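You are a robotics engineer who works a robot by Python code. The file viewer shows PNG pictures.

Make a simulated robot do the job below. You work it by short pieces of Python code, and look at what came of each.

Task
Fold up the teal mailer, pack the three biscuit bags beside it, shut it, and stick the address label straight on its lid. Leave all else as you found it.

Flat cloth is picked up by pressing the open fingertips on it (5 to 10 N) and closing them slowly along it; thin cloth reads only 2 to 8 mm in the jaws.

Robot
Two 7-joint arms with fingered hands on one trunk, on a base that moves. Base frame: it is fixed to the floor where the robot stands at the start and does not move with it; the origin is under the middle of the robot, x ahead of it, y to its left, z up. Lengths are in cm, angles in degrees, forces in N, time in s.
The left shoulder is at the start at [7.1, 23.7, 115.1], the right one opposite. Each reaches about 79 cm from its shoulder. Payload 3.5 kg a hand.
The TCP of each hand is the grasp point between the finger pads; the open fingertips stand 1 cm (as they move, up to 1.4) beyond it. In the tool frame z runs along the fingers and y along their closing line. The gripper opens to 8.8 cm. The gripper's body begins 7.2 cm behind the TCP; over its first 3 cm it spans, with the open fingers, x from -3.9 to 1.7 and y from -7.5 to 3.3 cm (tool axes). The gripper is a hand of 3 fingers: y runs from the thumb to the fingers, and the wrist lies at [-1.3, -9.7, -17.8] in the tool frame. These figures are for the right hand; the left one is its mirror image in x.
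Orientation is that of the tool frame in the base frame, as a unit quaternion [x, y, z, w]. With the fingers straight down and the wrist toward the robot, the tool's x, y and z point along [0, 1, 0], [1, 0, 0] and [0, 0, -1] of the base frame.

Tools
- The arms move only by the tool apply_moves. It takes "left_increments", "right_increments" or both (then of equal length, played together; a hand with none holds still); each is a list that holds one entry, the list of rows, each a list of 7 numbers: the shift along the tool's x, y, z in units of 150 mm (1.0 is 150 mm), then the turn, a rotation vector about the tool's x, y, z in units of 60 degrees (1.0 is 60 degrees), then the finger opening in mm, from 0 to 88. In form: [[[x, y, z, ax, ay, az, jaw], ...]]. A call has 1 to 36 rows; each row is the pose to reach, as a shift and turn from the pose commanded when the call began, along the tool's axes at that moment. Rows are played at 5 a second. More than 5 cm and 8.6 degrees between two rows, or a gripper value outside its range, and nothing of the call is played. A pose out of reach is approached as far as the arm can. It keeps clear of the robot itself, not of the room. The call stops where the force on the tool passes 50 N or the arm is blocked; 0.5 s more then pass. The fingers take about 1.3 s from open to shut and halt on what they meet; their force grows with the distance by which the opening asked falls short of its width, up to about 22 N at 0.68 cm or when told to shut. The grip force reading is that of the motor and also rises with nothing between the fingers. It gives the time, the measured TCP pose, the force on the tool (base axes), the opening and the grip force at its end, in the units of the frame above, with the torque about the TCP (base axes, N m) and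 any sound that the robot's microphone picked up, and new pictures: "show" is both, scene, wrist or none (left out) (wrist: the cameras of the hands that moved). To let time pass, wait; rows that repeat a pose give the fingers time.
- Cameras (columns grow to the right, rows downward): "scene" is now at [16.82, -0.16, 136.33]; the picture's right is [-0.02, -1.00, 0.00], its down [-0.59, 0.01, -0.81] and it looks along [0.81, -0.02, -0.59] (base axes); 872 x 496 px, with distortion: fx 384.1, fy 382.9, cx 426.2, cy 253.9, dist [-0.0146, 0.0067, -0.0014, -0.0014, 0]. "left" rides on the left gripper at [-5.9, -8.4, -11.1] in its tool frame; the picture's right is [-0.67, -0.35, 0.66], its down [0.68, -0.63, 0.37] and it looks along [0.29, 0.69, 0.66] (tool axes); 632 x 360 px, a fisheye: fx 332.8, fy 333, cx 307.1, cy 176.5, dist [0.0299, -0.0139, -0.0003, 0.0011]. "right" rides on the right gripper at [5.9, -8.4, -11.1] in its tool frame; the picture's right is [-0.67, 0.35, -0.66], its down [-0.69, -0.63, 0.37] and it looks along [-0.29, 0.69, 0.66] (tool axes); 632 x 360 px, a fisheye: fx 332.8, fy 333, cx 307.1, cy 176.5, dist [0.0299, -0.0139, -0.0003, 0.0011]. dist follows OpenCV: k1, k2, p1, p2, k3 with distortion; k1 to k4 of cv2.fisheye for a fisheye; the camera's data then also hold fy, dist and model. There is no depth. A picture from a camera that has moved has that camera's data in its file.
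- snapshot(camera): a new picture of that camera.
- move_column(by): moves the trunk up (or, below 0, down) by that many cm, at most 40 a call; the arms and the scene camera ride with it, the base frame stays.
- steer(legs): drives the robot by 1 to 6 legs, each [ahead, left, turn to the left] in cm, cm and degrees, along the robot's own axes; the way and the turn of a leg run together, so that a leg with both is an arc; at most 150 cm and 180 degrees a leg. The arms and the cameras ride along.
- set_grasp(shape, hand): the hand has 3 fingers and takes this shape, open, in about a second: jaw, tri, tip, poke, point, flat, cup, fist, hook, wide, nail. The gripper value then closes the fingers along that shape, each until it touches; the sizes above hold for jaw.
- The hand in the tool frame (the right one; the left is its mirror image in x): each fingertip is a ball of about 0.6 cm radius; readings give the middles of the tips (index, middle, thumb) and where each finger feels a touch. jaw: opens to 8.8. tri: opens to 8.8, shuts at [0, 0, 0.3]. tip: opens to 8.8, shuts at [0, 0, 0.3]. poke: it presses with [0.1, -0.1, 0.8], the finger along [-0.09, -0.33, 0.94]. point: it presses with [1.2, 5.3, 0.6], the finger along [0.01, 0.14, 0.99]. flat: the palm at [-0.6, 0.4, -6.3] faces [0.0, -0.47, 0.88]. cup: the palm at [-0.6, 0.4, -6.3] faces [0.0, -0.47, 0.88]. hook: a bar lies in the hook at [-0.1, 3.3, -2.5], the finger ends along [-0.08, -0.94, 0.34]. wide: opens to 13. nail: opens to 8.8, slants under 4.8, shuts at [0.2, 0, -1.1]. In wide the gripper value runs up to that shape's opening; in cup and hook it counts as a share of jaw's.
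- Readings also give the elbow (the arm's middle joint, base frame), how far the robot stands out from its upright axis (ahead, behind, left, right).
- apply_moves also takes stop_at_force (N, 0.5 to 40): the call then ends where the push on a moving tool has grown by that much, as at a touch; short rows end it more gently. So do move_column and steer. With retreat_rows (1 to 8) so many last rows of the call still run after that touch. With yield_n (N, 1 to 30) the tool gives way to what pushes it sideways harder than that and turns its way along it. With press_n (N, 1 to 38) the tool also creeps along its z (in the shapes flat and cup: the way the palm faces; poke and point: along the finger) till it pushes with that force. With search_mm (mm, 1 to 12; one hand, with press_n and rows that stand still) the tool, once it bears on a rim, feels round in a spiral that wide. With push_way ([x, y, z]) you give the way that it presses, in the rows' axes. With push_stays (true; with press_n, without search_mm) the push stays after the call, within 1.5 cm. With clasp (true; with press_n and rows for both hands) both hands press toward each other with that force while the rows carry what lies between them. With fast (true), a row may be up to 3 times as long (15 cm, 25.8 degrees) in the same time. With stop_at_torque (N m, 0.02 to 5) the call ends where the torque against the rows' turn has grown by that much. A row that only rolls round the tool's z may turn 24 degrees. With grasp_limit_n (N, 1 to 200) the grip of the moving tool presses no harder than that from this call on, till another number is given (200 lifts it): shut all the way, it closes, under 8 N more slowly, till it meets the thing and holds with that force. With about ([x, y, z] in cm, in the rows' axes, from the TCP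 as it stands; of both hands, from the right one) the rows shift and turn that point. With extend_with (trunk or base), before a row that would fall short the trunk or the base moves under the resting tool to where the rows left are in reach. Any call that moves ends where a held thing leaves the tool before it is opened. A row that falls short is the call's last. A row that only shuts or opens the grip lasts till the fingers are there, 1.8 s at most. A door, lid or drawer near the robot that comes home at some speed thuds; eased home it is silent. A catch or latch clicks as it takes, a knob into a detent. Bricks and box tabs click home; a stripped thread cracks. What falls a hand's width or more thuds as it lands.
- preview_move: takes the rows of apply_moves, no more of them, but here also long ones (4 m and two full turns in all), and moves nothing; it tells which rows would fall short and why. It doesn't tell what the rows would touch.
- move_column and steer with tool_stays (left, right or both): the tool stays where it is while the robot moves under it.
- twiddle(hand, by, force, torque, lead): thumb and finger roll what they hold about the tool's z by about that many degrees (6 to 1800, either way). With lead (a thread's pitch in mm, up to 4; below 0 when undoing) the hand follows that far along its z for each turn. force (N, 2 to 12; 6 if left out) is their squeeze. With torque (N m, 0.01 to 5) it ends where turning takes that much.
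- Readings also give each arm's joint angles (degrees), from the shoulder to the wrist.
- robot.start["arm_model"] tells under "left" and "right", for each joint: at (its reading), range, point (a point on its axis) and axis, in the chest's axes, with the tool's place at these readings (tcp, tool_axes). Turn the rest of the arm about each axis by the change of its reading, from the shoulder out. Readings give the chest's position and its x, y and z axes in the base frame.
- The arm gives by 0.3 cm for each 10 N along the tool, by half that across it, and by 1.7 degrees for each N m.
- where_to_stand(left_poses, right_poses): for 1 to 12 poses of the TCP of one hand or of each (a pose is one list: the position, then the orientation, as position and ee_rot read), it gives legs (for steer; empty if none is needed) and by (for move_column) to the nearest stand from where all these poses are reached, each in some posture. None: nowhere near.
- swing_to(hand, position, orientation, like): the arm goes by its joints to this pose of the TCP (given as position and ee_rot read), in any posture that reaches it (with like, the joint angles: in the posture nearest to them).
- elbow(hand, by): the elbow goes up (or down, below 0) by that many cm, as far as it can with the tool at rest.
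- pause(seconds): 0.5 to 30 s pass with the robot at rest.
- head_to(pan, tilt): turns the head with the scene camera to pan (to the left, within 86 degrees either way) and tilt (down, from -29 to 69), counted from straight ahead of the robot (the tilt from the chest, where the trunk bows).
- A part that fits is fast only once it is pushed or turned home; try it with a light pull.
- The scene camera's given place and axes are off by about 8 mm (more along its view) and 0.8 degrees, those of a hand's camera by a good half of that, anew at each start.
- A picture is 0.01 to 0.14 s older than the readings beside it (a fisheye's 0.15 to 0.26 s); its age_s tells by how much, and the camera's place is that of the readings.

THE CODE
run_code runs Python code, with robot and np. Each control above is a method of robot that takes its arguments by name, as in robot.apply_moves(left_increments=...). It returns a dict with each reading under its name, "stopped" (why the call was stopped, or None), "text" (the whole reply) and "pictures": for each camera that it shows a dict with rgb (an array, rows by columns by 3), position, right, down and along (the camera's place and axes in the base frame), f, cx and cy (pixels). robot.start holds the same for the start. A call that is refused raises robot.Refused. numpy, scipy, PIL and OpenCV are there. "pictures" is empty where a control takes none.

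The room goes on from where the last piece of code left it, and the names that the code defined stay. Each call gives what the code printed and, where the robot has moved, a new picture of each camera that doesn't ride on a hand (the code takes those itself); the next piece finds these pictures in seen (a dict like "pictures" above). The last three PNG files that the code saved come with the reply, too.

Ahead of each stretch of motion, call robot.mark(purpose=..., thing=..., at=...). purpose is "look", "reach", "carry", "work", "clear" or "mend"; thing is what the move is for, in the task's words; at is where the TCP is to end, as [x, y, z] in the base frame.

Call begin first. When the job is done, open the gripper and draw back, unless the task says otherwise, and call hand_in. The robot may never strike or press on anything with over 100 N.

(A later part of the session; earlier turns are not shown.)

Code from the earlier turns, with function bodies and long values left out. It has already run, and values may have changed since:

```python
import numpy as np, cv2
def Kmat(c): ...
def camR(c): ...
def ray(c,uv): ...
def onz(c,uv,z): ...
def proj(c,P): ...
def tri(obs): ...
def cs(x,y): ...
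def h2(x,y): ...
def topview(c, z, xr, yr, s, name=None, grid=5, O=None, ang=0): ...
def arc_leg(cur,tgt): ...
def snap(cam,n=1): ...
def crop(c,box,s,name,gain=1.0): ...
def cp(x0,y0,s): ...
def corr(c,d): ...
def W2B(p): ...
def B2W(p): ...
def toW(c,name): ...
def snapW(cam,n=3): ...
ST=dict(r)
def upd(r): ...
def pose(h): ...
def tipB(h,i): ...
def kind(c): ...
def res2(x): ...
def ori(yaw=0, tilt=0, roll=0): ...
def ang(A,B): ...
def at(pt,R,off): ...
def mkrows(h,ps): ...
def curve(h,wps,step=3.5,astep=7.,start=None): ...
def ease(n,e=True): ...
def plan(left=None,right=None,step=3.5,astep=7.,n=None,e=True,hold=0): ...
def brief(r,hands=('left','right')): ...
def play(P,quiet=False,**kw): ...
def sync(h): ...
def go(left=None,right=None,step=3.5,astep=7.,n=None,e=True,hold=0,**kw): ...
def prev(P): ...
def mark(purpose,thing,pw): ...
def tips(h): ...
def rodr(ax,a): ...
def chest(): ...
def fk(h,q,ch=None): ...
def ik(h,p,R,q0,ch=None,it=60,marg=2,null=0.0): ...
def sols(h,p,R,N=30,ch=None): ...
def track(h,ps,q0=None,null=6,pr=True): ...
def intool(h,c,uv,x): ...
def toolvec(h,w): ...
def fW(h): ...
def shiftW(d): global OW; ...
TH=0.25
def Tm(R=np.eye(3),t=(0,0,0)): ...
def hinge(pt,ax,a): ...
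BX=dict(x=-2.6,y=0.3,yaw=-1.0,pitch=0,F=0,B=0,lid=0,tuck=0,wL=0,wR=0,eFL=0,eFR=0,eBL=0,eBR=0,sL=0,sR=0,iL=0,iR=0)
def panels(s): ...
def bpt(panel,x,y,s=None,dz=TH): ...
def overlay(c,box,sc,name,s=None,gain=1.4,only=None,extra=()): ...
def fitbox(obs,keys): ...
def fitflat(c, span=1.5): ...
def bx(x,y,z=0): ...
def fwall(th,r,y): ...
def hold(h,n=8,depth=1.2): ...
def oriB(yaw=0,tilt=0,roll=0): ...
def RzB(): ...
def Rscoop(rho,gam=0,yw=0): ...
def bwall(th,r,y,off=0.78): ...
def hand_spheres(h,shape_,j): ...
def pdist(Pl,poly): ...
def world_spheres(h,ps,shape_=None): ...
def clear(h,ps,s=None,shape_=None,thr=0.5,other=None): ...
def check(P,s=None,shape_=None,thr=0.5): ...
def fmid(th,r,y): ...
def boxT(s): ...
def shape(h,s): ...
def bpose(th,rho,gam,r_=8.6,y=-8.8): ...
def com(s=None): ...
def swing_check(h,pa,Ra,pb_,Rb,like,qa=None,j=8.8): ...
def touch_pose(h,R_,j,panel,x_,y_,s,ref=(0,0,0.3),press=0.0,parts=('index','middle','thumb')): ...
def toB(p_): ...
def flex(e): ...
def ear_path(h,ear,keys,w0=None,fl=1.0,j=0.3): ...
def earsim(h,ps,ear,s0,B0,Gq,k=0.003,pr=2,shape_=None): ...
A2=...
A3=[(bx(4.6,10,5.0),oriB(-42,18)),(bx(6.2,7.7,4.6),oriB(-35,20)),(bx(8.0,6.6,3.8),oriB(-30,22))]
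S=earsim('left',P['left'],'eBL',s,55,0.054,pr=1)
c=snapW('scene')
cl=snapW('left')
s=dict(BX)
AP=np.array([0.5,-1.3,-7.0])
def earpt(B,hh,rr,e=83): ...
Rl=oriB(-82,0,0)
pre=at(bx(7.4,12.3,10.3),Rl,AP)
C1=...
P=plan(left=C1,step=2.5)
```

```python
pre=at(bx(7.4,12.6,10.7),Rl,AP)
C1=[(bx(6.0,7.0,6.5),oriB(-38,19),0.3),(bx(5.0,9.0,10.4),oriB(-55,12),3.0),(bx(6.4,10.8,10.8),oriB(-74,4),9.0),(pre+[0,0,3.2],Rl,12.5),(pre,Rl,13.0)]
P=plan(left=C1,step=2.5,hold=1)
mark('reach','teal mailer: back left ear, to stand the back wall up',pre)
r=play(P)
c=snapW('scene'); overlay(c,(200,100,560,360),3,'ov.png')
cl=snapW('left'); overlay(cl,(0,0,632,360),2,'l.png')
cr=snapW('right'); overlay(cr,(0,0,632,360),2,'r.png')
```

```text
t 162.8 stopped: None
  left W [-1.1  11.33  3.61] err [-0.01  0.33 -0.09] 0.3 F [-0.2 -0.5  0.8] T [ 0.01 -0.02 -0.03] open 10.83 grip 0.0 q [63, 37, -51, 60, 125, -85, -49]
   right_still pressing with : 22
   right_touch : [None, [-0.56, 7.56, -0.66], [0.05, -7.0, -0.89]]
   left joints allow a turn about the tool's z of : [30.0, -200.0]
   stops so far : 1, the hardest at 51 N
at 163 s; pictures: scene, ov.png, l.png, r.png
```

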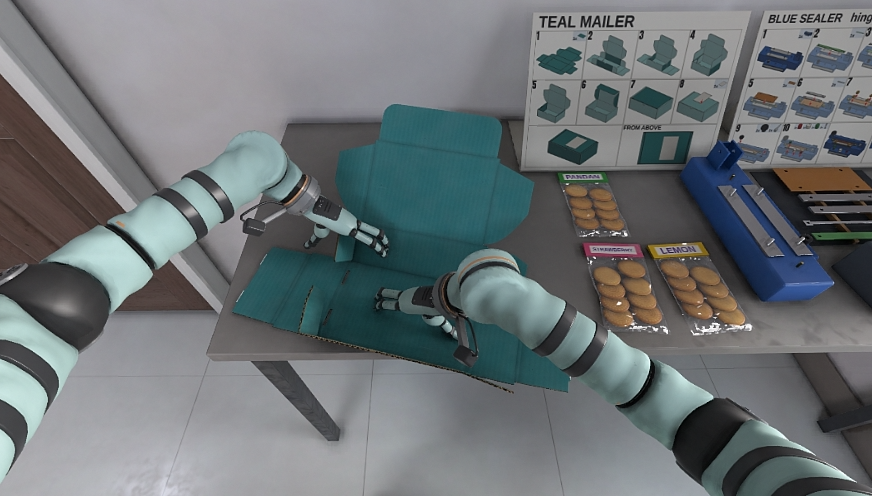

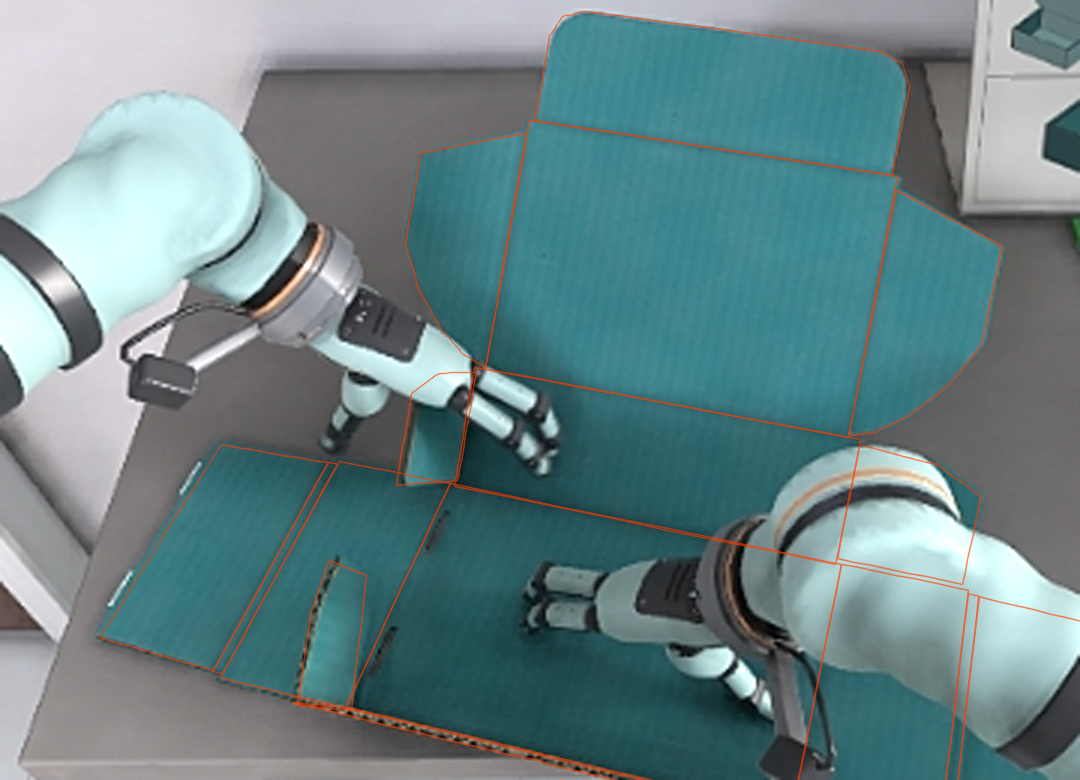

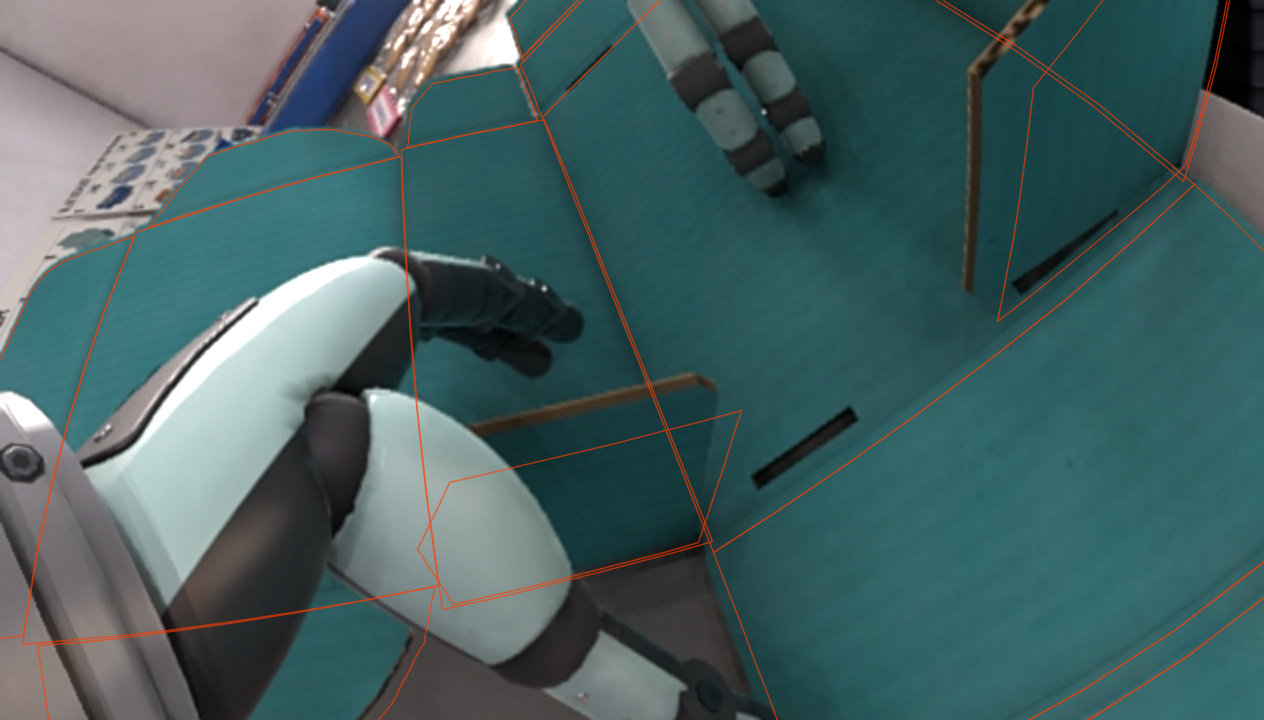

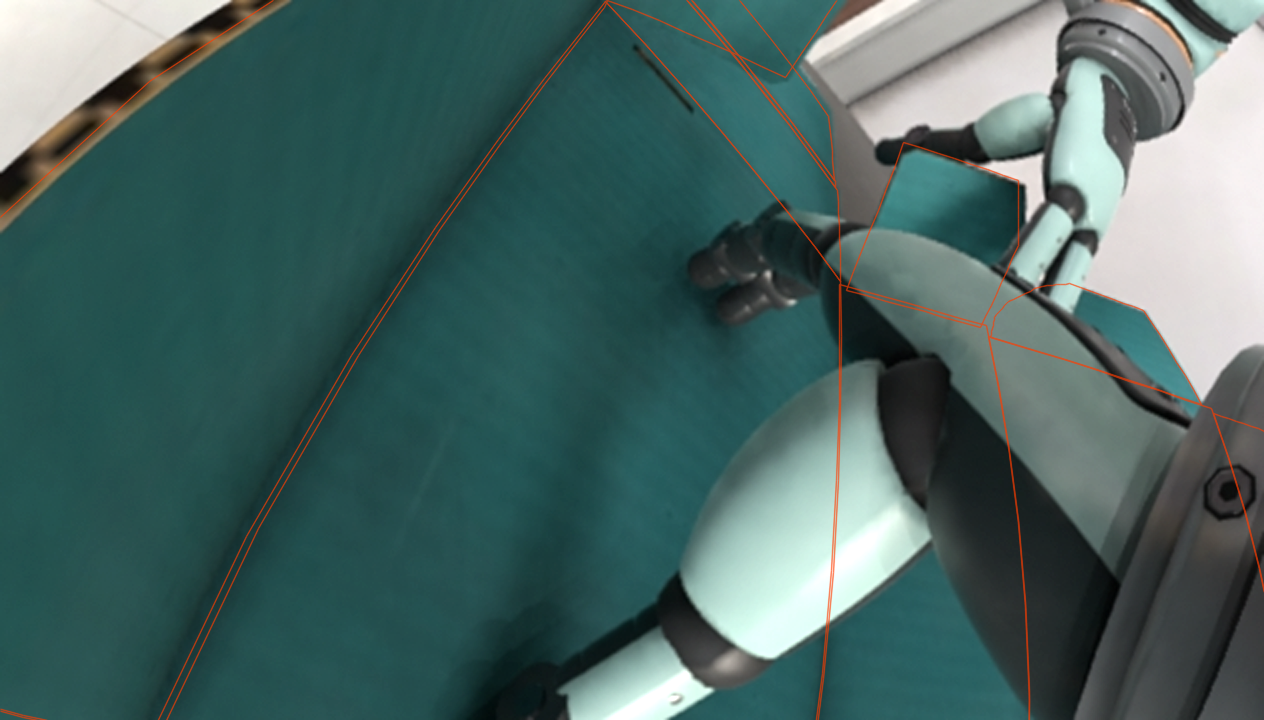

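```python
BX['eBL']=85; sync('left'); Rl=oriB(-82,0,0)
mark('work','teal mailer: stand the back wall up',at(bx(1.0,12.1,6.6),Rl,AP))
r=go(left=[(at(bx(7.3,12.3,9.6),Rl,AP),Rl,13.0),(at(bx(6.7,12.3,8.7),Rl,AP),Rl,13.0)],step=0.35,e=False,stop_at_force=2.0)
print(toB(pose('left')[0]+pose('left')[1]@AP).round(2))
c=snapW('scene'); overlay(c,(200,100,560,360),3,'ov.png')
cl=snapW('left'); overlay(cl,(0,0,632,360),2,'l.png')
cr=snapW('right'); overlay(cr,(380,0,632,200),4,'r.png')
```

```text
t 164.8 stopped: None
  left W [-1.81 10.9   1.73] err [0.04 0.02 0.03] 0.3 F [-0.4  0.1  0.6] T [ 0.04  0.   -0.02] open 13.02 grip 0.1 q [61, 36, -51, 61, 123, -83, -51]
   right_still pressing with : 22
   right_touch : [None, [-0.66, 7.5, -0.58], [0.24, -7.06, -0.91]]
   left joints allow a turn about the tool's z of : [40.0, -200.0]
   stops so far : 1, the hardest at 51 N
[ 6.72 12.33  8.73]
at 165 s; pictures: scene, ov.png, l.png, r.png
```

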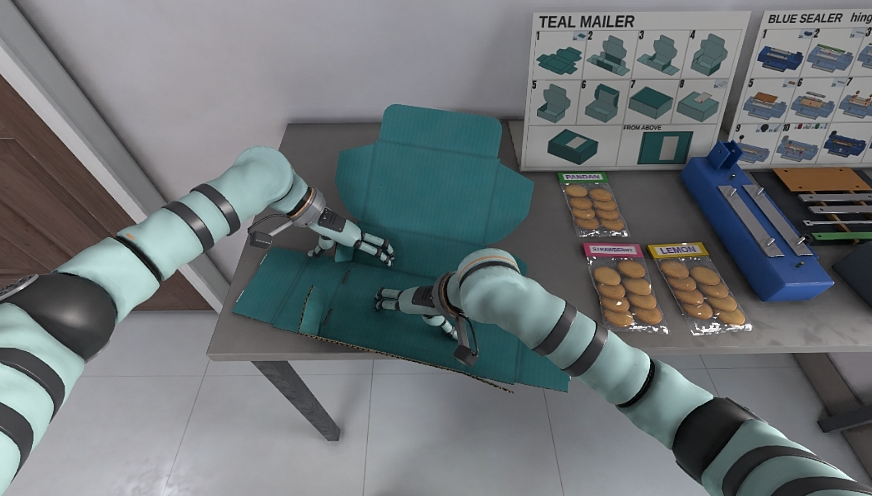

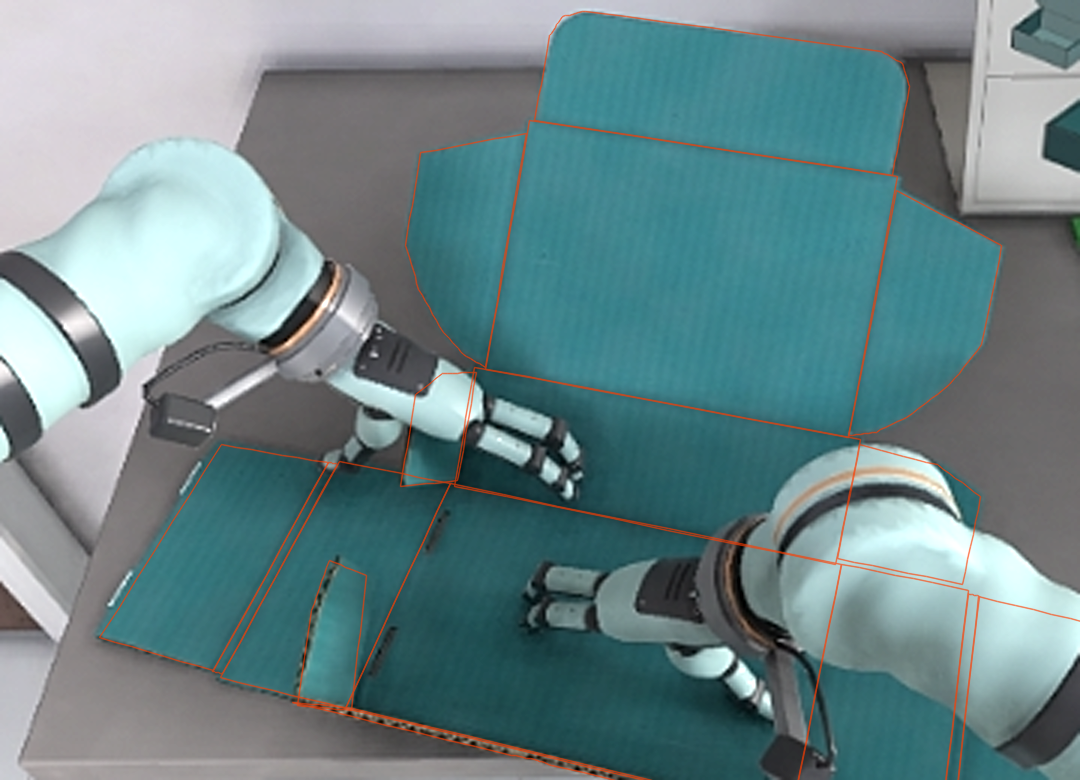

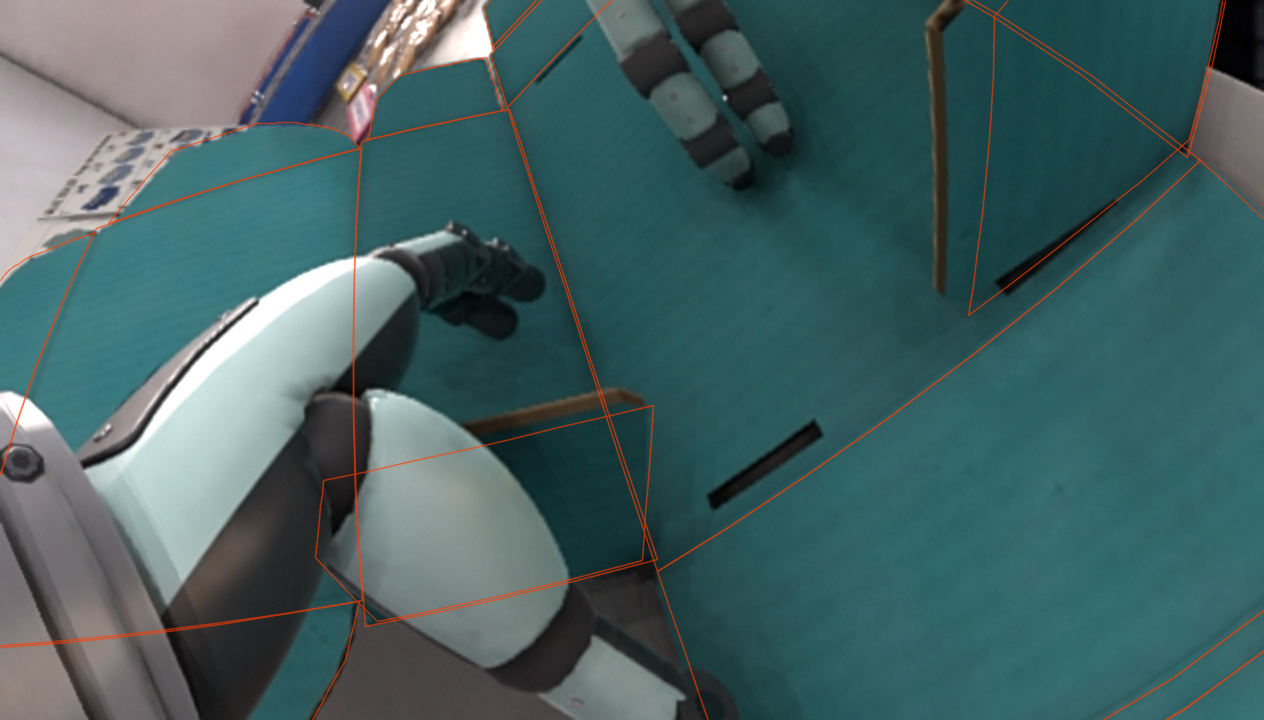

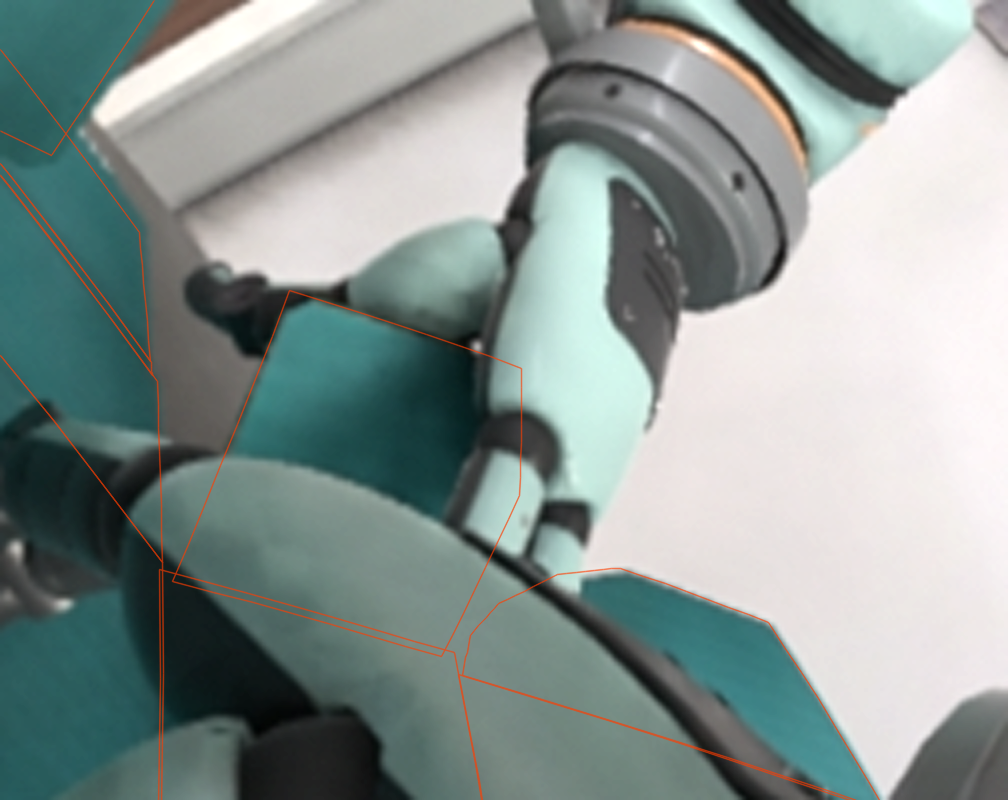

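```python
r=go(left=[(at(bx(6.5,12.8,8.5),Rl,AP),Rl,13.0),(at(bx(5.3,12.9,8.15),Rl,AP),Rl,13.0),(at(bx(4.2,12.9,7.7),Rl,AP),Rl,13.0)],step=0.5,e=False,stop_at_force=6.0)
print(toB(pose('left')[0]+pose('left')[1]@AP).round(2),[toB(t).round(1) for t in tips('left')])
s=dict(BX); s['B']=66
c=snapW('scene'); overlay(c,(200,60,560,360),3,'ov.png',s)
cl=snapW('left'); overlay(cl,(0,0,632,360),2,'l.png',s)
cr=snapW('right'); overlay(cr,(380,0,632,200),4,'r.png',s)
```

```text
t 166.6 stopped: None
  left W [-4.01 11.95  0.86] err [ 0.1  -0.15  0.16] 0.4 F [0.4 0.  0.6] T [-0.01  0.03 -0.03] open 13.02 grip 0.1 q [58, 40, -52, 68, 122, -80, -50]
   right_still pressing with : 22
   right_touch : [None, [-0.52, 7.49, -0.63], [0.15, -7.02, -0.92]]
   left joints allow a turn about the tool's z of : [60.0, -200.0]
   stops so far : 1, the hardest at 51 N
[ 4.37 12.8   7.85] [array([4.5, 4.4, 2.1]), array([5.8, 4.5, 1.9]), array([ 3. , 18.4,  2.3])]
at 167 s; pictures: scene, ov.png, l.png, r.png
```

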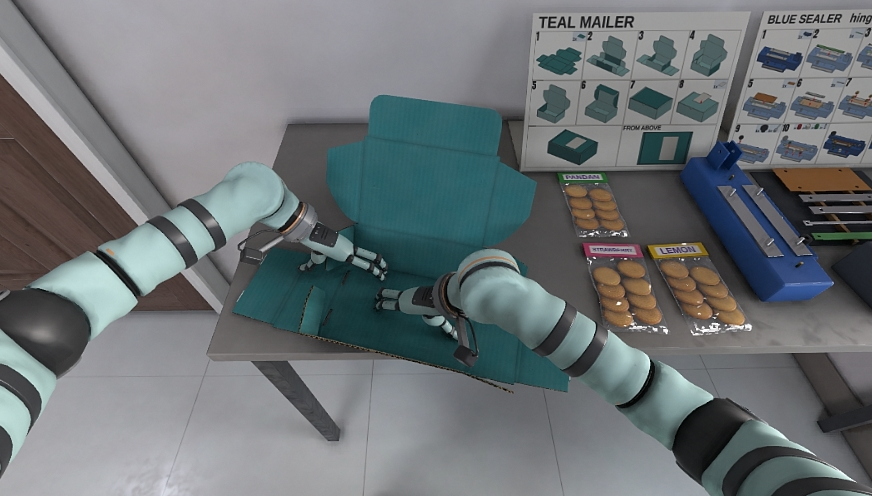

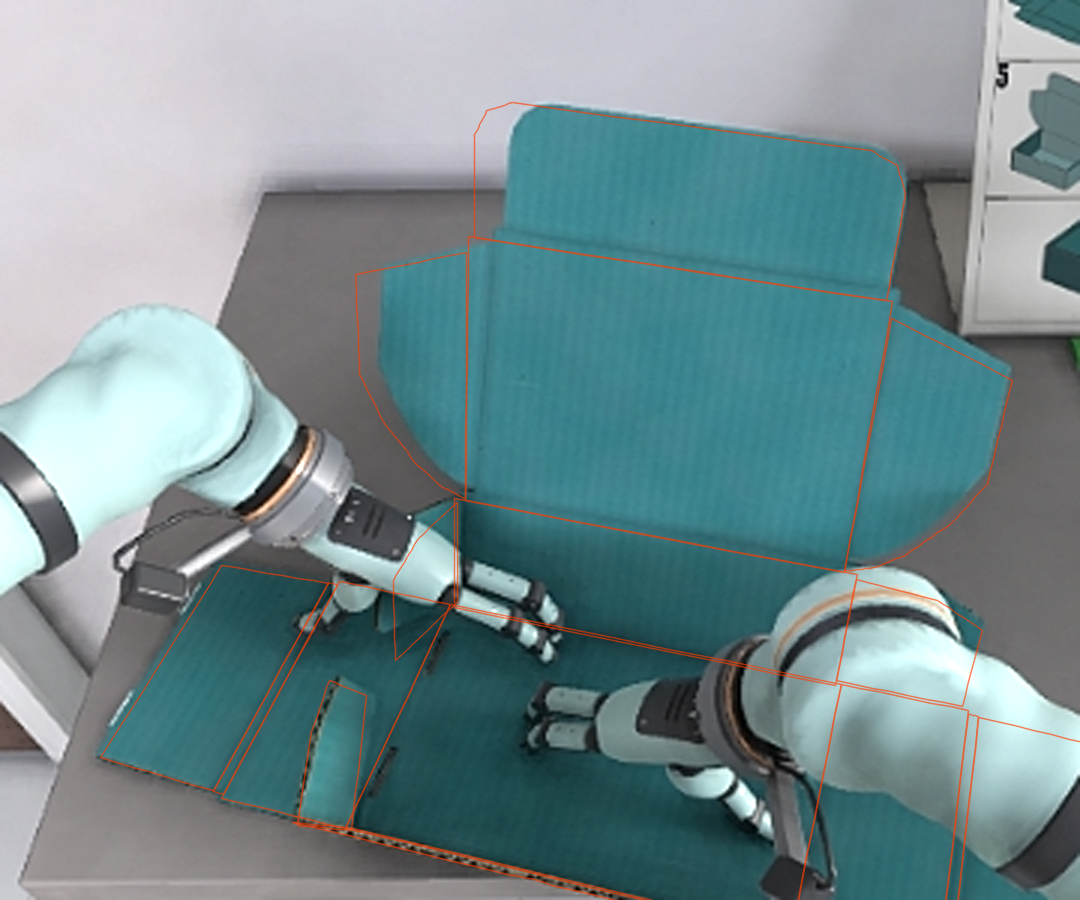

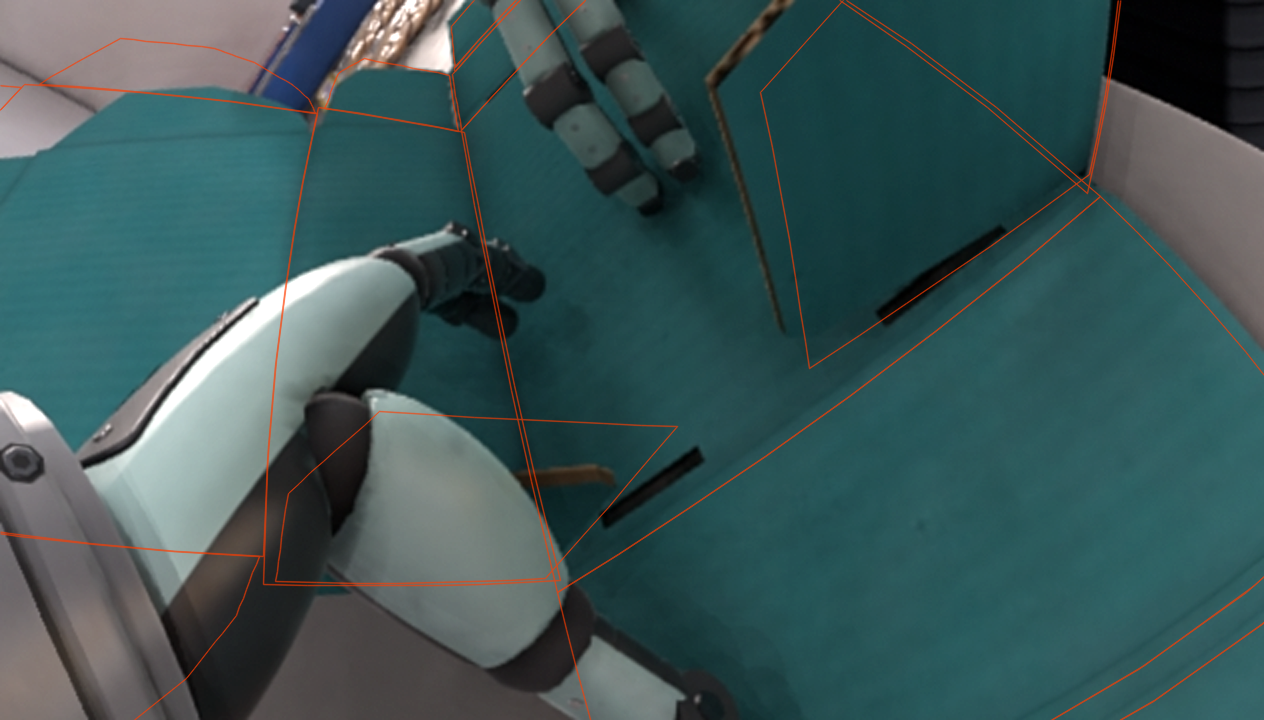

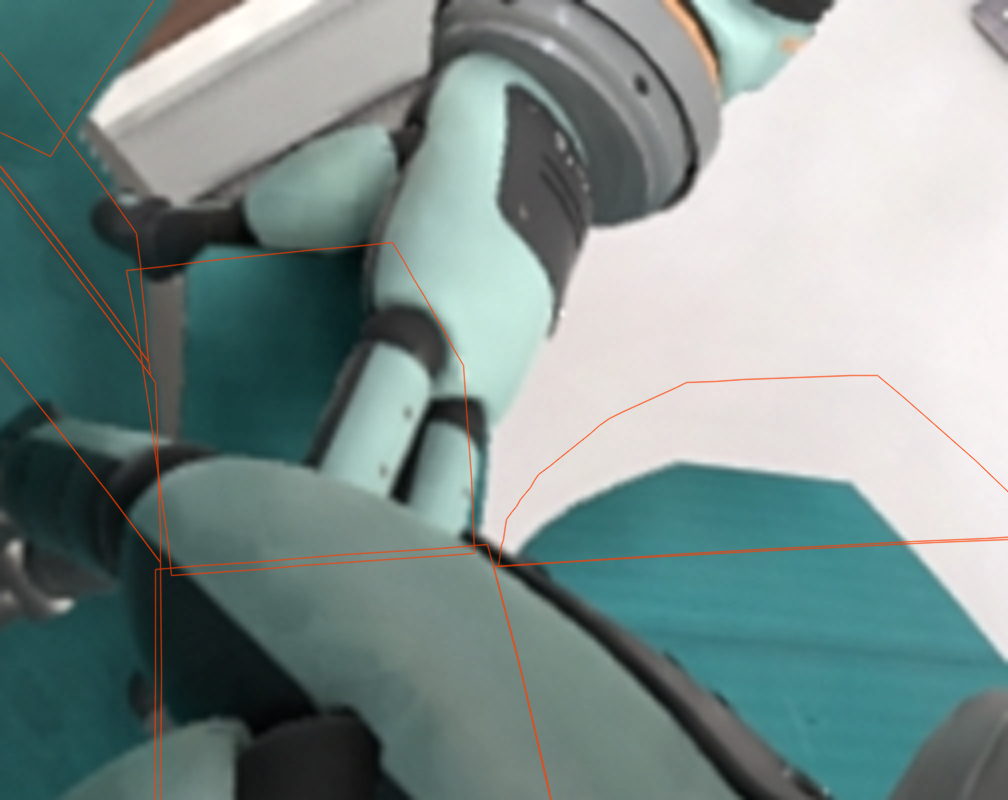

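```python
obs=[(c,(200+381/3,60+271/3),'wL',27.1,17.3),(c,(200+1011/3,60+369/3),'wR',27.1,-17.3),(cr,(380+680/4,463/4),'wL',21.5,17.3),(cr,(380+851/4,484/4),'wL',27.1,17.3),
     (c,(200+378/3,60+628/3),'eBL',8.5,18.9),(cl,(598/2,480/2),'eBL',8.6,18.9)]
fitbox(obs,['B','eBL'])
p_,R_=pose('left')
for hh,rr in [(5.45,7.2),(6.1,5.85),(6.75,4.5),(0.4,7.2)]:
    w=bpt('eBL',7.65+hh,11.7+rr,BX,TH/2); print(toB(w).round(2),(R_.T@(w-p_)).round(2))
overlay(c,(280,190,420,300),7,'ov.png'); overlay(cr,(380,0,632,200),4,'r.png')
```

```text
{'B': np.float64(57.05), 'eBL': np.float64(77.69)} res [-0.4 -2.  -0.8 -1.3 -2.4 -2.8 -0.7 -3.5  0.9  0.1 -1.2  0.3]
[ 4.71 13.23  8.52] [ 0.9  -1.68 -7.68]
[ 6.17 12.95  8.35] [ 2.3  -1.19 -7.51]
[ 7.63 12.66  8.18] [ 3.71 -0.7  -7.34]
[ 1.96 13.23  4.29] [-1.8  -2.07 -3.42]
at 167 s; pictures: ov.png, r.png
```

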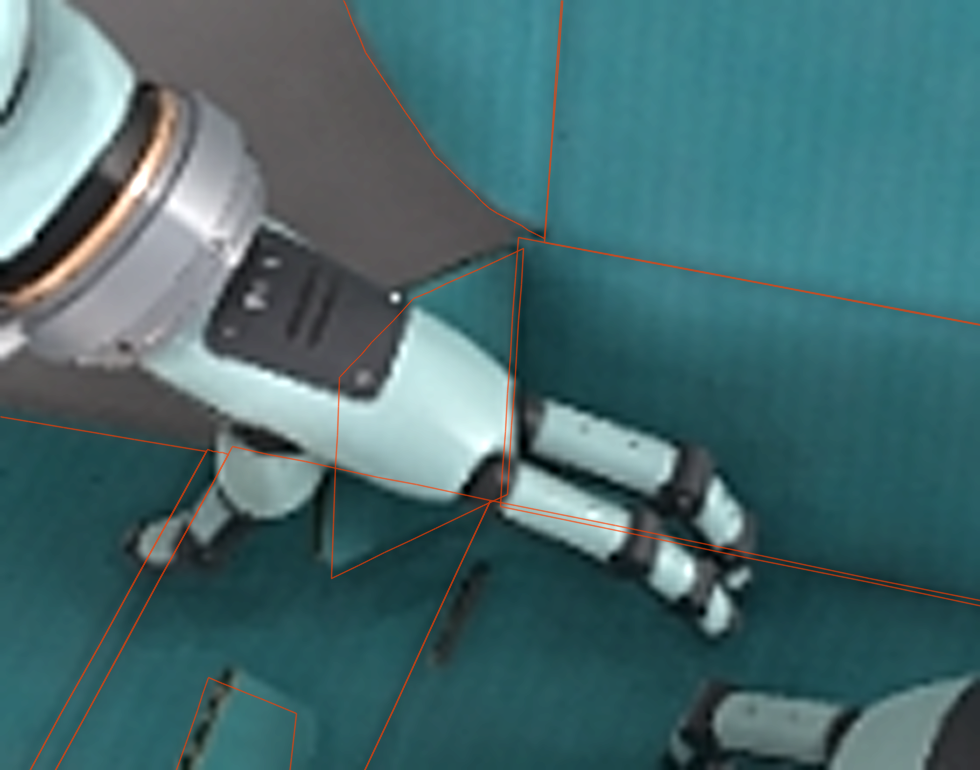

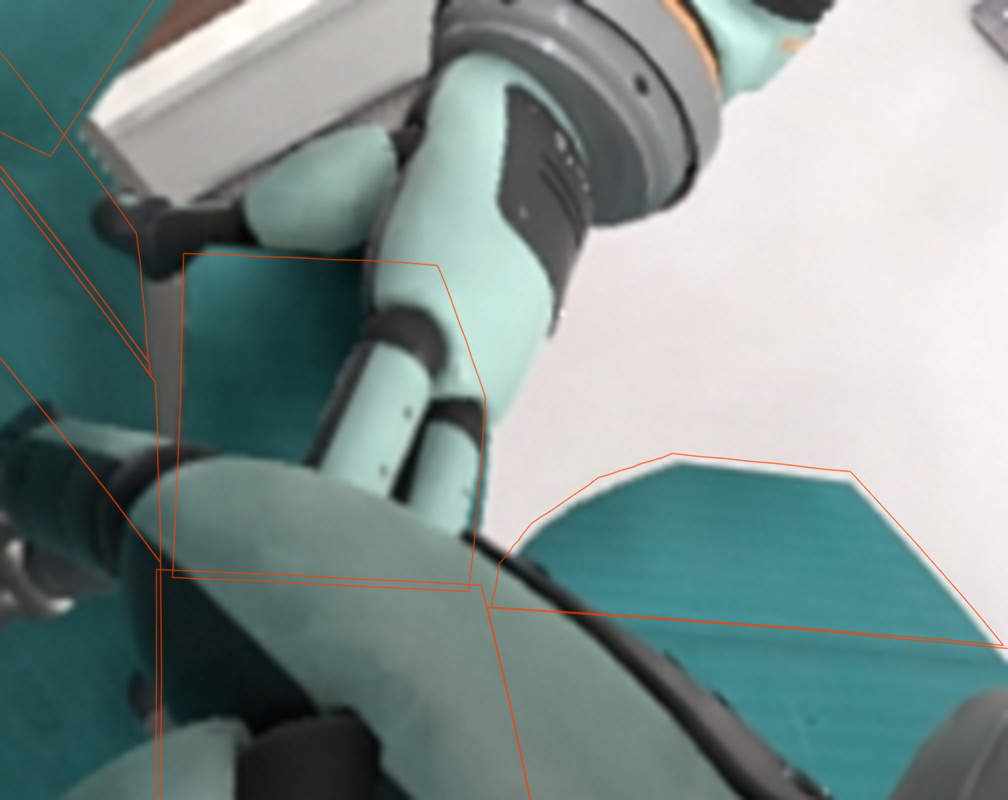

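```python
sync('left'); CP=np.array([0.9,-1.7,-7.65])
W_=[]
for X,Y,yaw,z in [(3.85,13.25,-76,0.5),(2.9,13.3,-68,0.3),(1.8,13.35,-60,0.05),(0.9,13.4,-52,-0.12)]:
    R_=oriB(yaw); p_=at(bx(X,Y,0),R_,CP); p_[2]=z; W_.append((p_,R_,13.0))
P=plan(left=W_,step=0.6,astep=4,e=False)
S=[dict(BX,B=b) for b in np.linspace(57,88,len(P['left']))]
check(P,S,thr=0.6); track('left',P['left']); prev(P)
n,C,r_=world_spheres('left',W_[-1]); print([(k,toB(c_).round(1).tolist()) for k,c_ in zip(n,C) if c_[2]<1.3])
```

```text
left 8 rows; near: {'thenar-eBL': [-0.1, 0, 7], 'palm-eBL': [-0.2, 0, 7], 'middle-base': [0.1, 2, 7], 'index-base': [0.2, 4, 7], 'thumb-sL': [0.3, 4, 7], 'middle-table': [0.4, 5, 7], 'index-table': [0.5, 6, 7], 'thumb-table': [0.5, 6, 7], 'middle-B': [0.3, 7, 7], 'thenar-eFL': [0.6, 7, 7]}
left maxerr 0.0 qend [ 48.  49. -53.  90.  95. -57. -14.] min [ 48.  41. -53.  70.  95. -77. -47.] max [ 56.  49. -52.  90. 120. -57. -14.] elbow [-31.  40.  23.]
every row is in reach
left fingertips at the last pose, as now bent (base frame): [[89.8, 51.2, 78.9], [91.2, 51.2, 78.8], [89.3, 65.3, 79.0]]
[('index', [5.2, 5.6, 1.1]), ('middle', [6.3, 6.5, 1.0]), ('thumb', [-3.1, 17.1, 1.2])]
at 167 s; pictures: scene
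```

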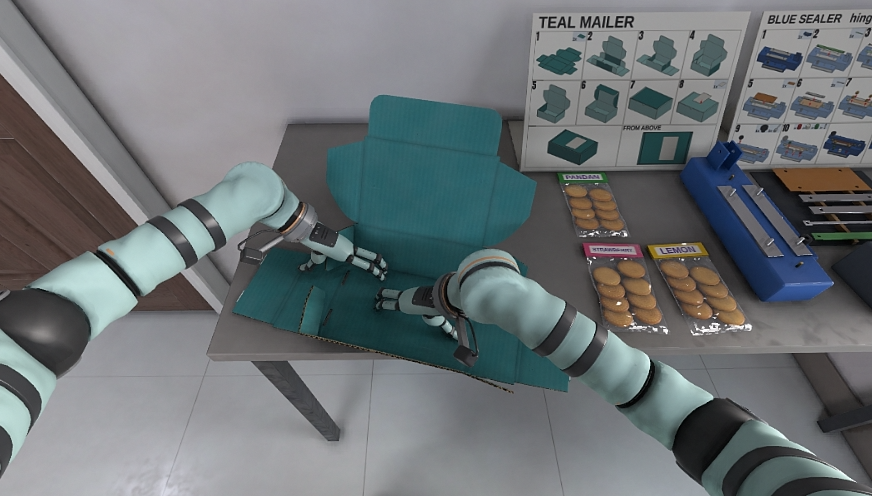

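```python
W_=[]
for X,Y,yaw,z in [(3.85,13.2,-77,0.5),(2.9,13.2,-70,0.3),(1.8,13.15,-62,0.05),(0.7,13.1,-54,-0.12)]:
    R_=oriB(yaw); p_=at(bx(X,Y,0),R_,CP); p_[2]=z; W_.append((p_,R_,13.0))
P=plan(left=W_,step=0.6,astep=4,e=False)
r=play(P,stop_at_force=12)
print([toB(t).round(1) for t in tips('left')])
s=dict(BX); s['B']=86
c=snapW('scene'); overlay(c,(200,60,560,360),3,'ov.png',s)
cl=snapW('left'); overlay(cl,(0,0,632,360),2,'l.png',s)
cr=snapW('right'); overlay(cr,(380,0,632,200),4,'r.png',s)
```

```text
t 168.7 stopped: None
  left W [-7.07 12.6  -0.17] err [-0.06  0.1  -0.05] 0.6 F [-0.7  0.1 -1. ] T [-0.01 -0.01  0.02] open 13.02 grip 0.1 q [49, 50, -54, 91, 95, -56, -16]
   right_still pressing with : 22
   right_touch : [None, [-0.59, 7.52, -0.63], [0.18, -7.09, -0.9]]
   left joints allow a turn about the tool's z of : [220.0, -160.0]
   stops so far : 1, the hardest at 51 N
[array([4.6, 5.3, 1. ]), array([5.8, 6. , 0.9]), array([-3.3, 17. ,  1.3])]
at 169 s; pictures: scene, ov.png, l.png, r.png
```

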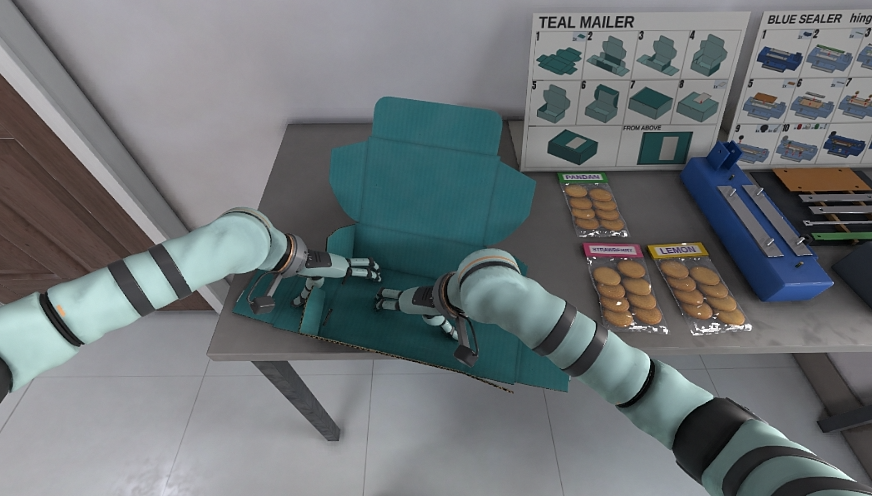

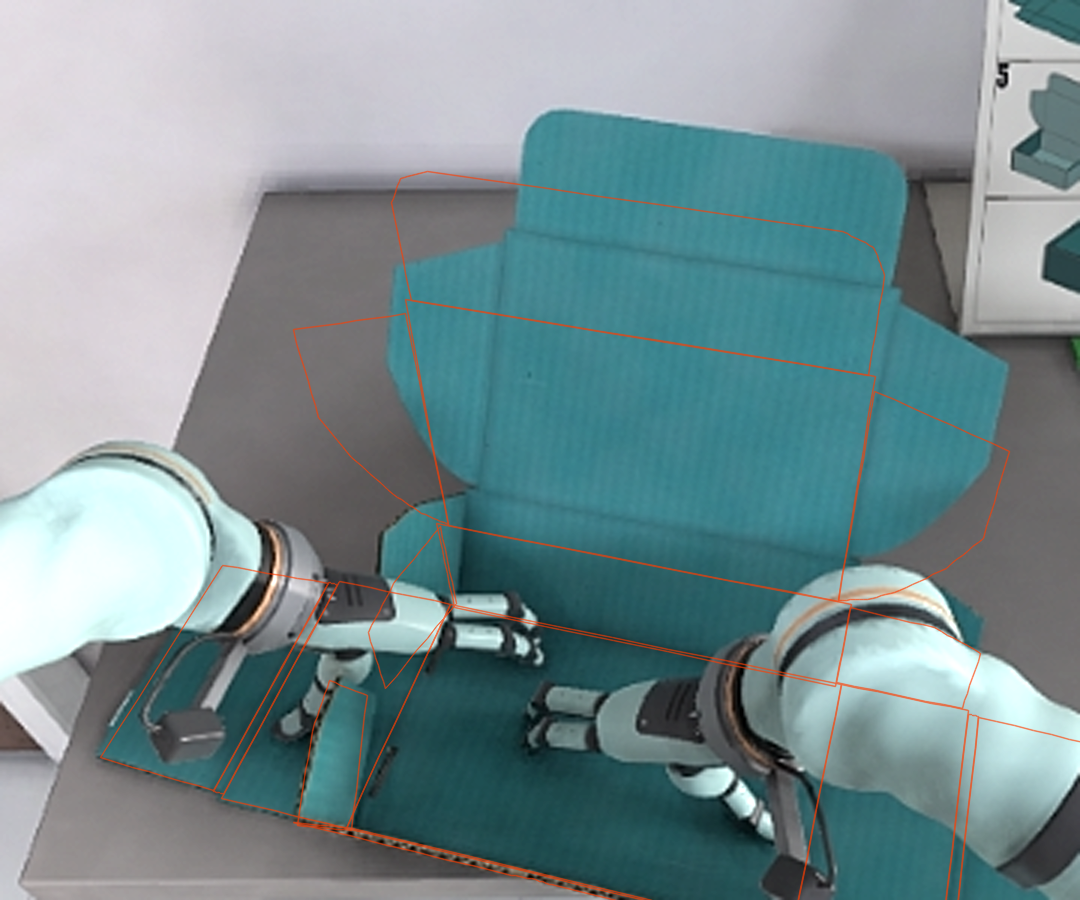

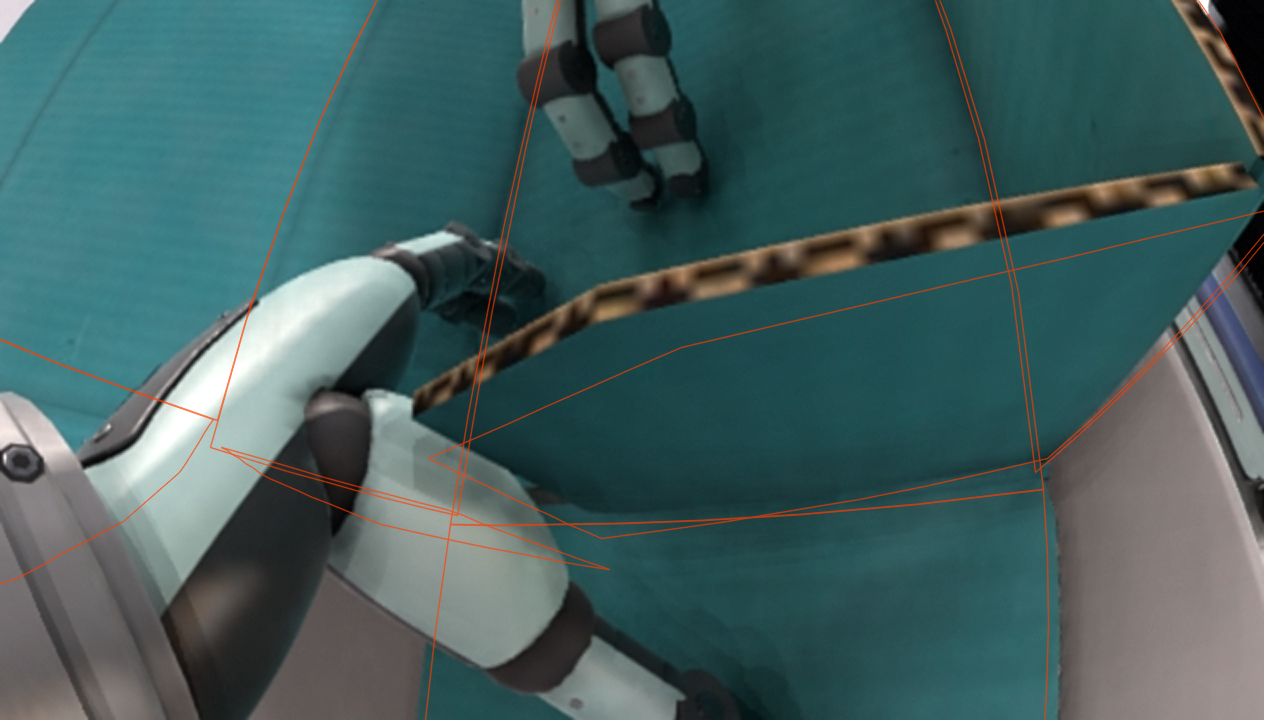

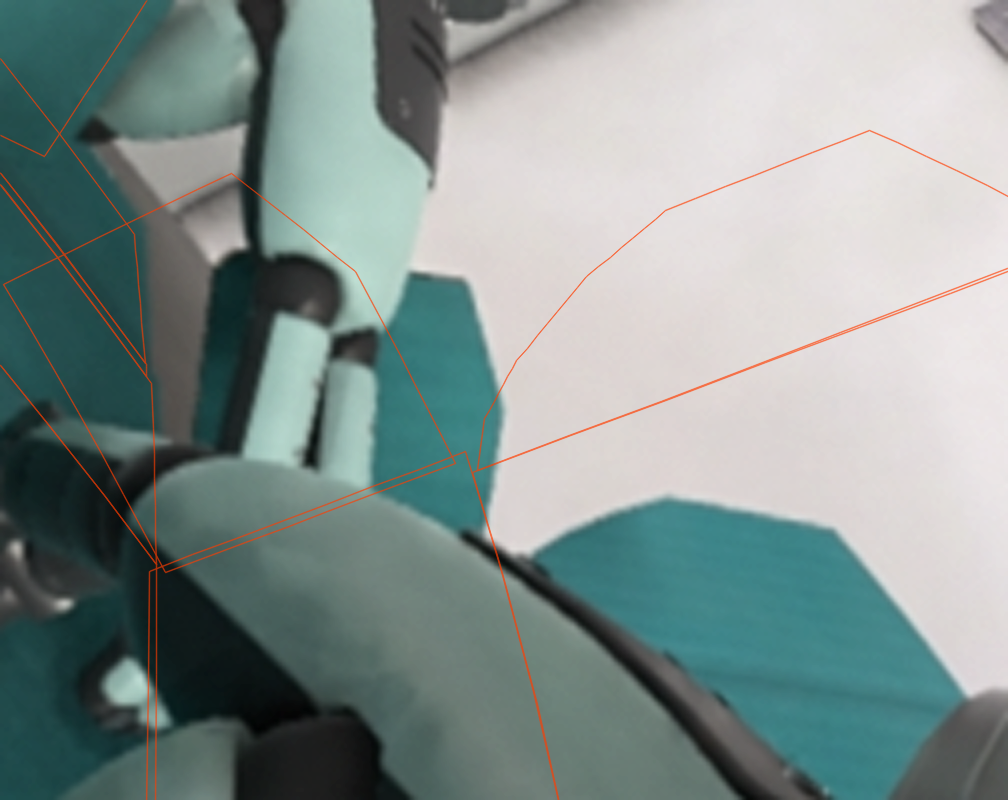

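```python
obs=[(c,(200+395/3,60+268/3),'wL',27.1,17.3),(c,(200+1007/3,60+365/3),'wR',27.1,-17.3),(cr,(380+667/4,498/4),'wL',21.5,17.3),(cr,(380+834/4,530/4),'wL',27.1,17.3),(cr,(380+465/4,280/4),'eBL',13.1,18.9),(c,(200+381/3,60+532/3),'eBL',13.1,18.9)]
fitbox(obs,['B','eBL'])
q0=np.array(ST['right_joint angles'],float); s=dict(BX)
def Rz_(yaw,zdir):
    z=RzB()@np.array(zdir,float); z/=np.linalg.norm(z); y=RzB()@np.array([np.cos(np.radians(yaw)),np.sin(np.radians(yaw)),0]); y-=z*(y@z); y/=np.linalg.norm(y)
    return np.c_[np.cross(y,z),y,z]
for yaw in (30,50,70,90):
  for zd in [(0.32,0.38,-0.87),(0.32,0.15,-0.93),(0.2,0.3,-0.93)]:
    R_=Rz_(yaw,zd); p_=bx(-14,-16.5,1.2)
    q,e=ik('right',p_,R_,q0,it=80,null=0.6); print(yaw,zd,round(e,1),q.round(0),fk('right',q)[2][3].round(0))
```

```text
{'B': np.float64(51.27), 'eBL': np.float64(73.31)} res [ 0.  -1.2 -0.3 -1.1 -3.6 -0.5 -3.2 -0.4 -2.9  1.   0.1  0.3]
30 (0.32, 0.38, -0.87) 0.0 [-27.  18. -35. 135. -11. -37.  40.] [-69. -33.  12.]
30 (0.32, 0.15, -0.93) 0.0 [-17.  22. -45. 137. -15. -64.  50.] [-64. -35.  10.]
30 (0.2, 0.3, -0.93) 0.0 [-19.  22. -38. 138.  -1. -58.  48.] [-65. -35.  11.]
50 (0.32, 0.38, -0.87) 0.0 [-19.  31. -35. 135.   8. -33.  18.] [-64. -39.  12.]
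50 (0.32, 0.15, -0.93) 0.0 [-10.  32. -43. 139.   4. -60.  31.] [-60. -40.  11.]
50 (0.2, 0.3, -0.93) 0.0 [-13.  32. -36. 138.  17. -51.  27.] [-61. -40.  12.]
70 (0.32, 0.38, -0.87) 0.0 [ -9.  43. -38. 134.  29. -31.  -5.] [-58. -45.  14.]
70 (0.32, 0.15, -0.93) 0.0 [ -2.  40. -43. 139.  23. -59.  13.] [-55. -44.  12.]
70 (0.2, 0.3, -0.93) 0.0 [ -5.  42. -37. 136.  37. -46.   5.] [-56. -45.  13.]
90 (0.32, 0.38, -0.87) 0.0 [  3.  52. -43. 133.  50. -33. -27.] [-52. -48.  16.]
90 (0.32, 0.15, -0.93) 0.0 [  7.  46. -44. 138.  43. -61.  -4.] [-50. -46.  14.]
90 (0.2, 0.3, -0.93) 0.0 [  5.  49. -40. 134.  58. -47. -18.] [-51. -47.  15.]
at 169 s; pictures: none, as the robot has not moved
```

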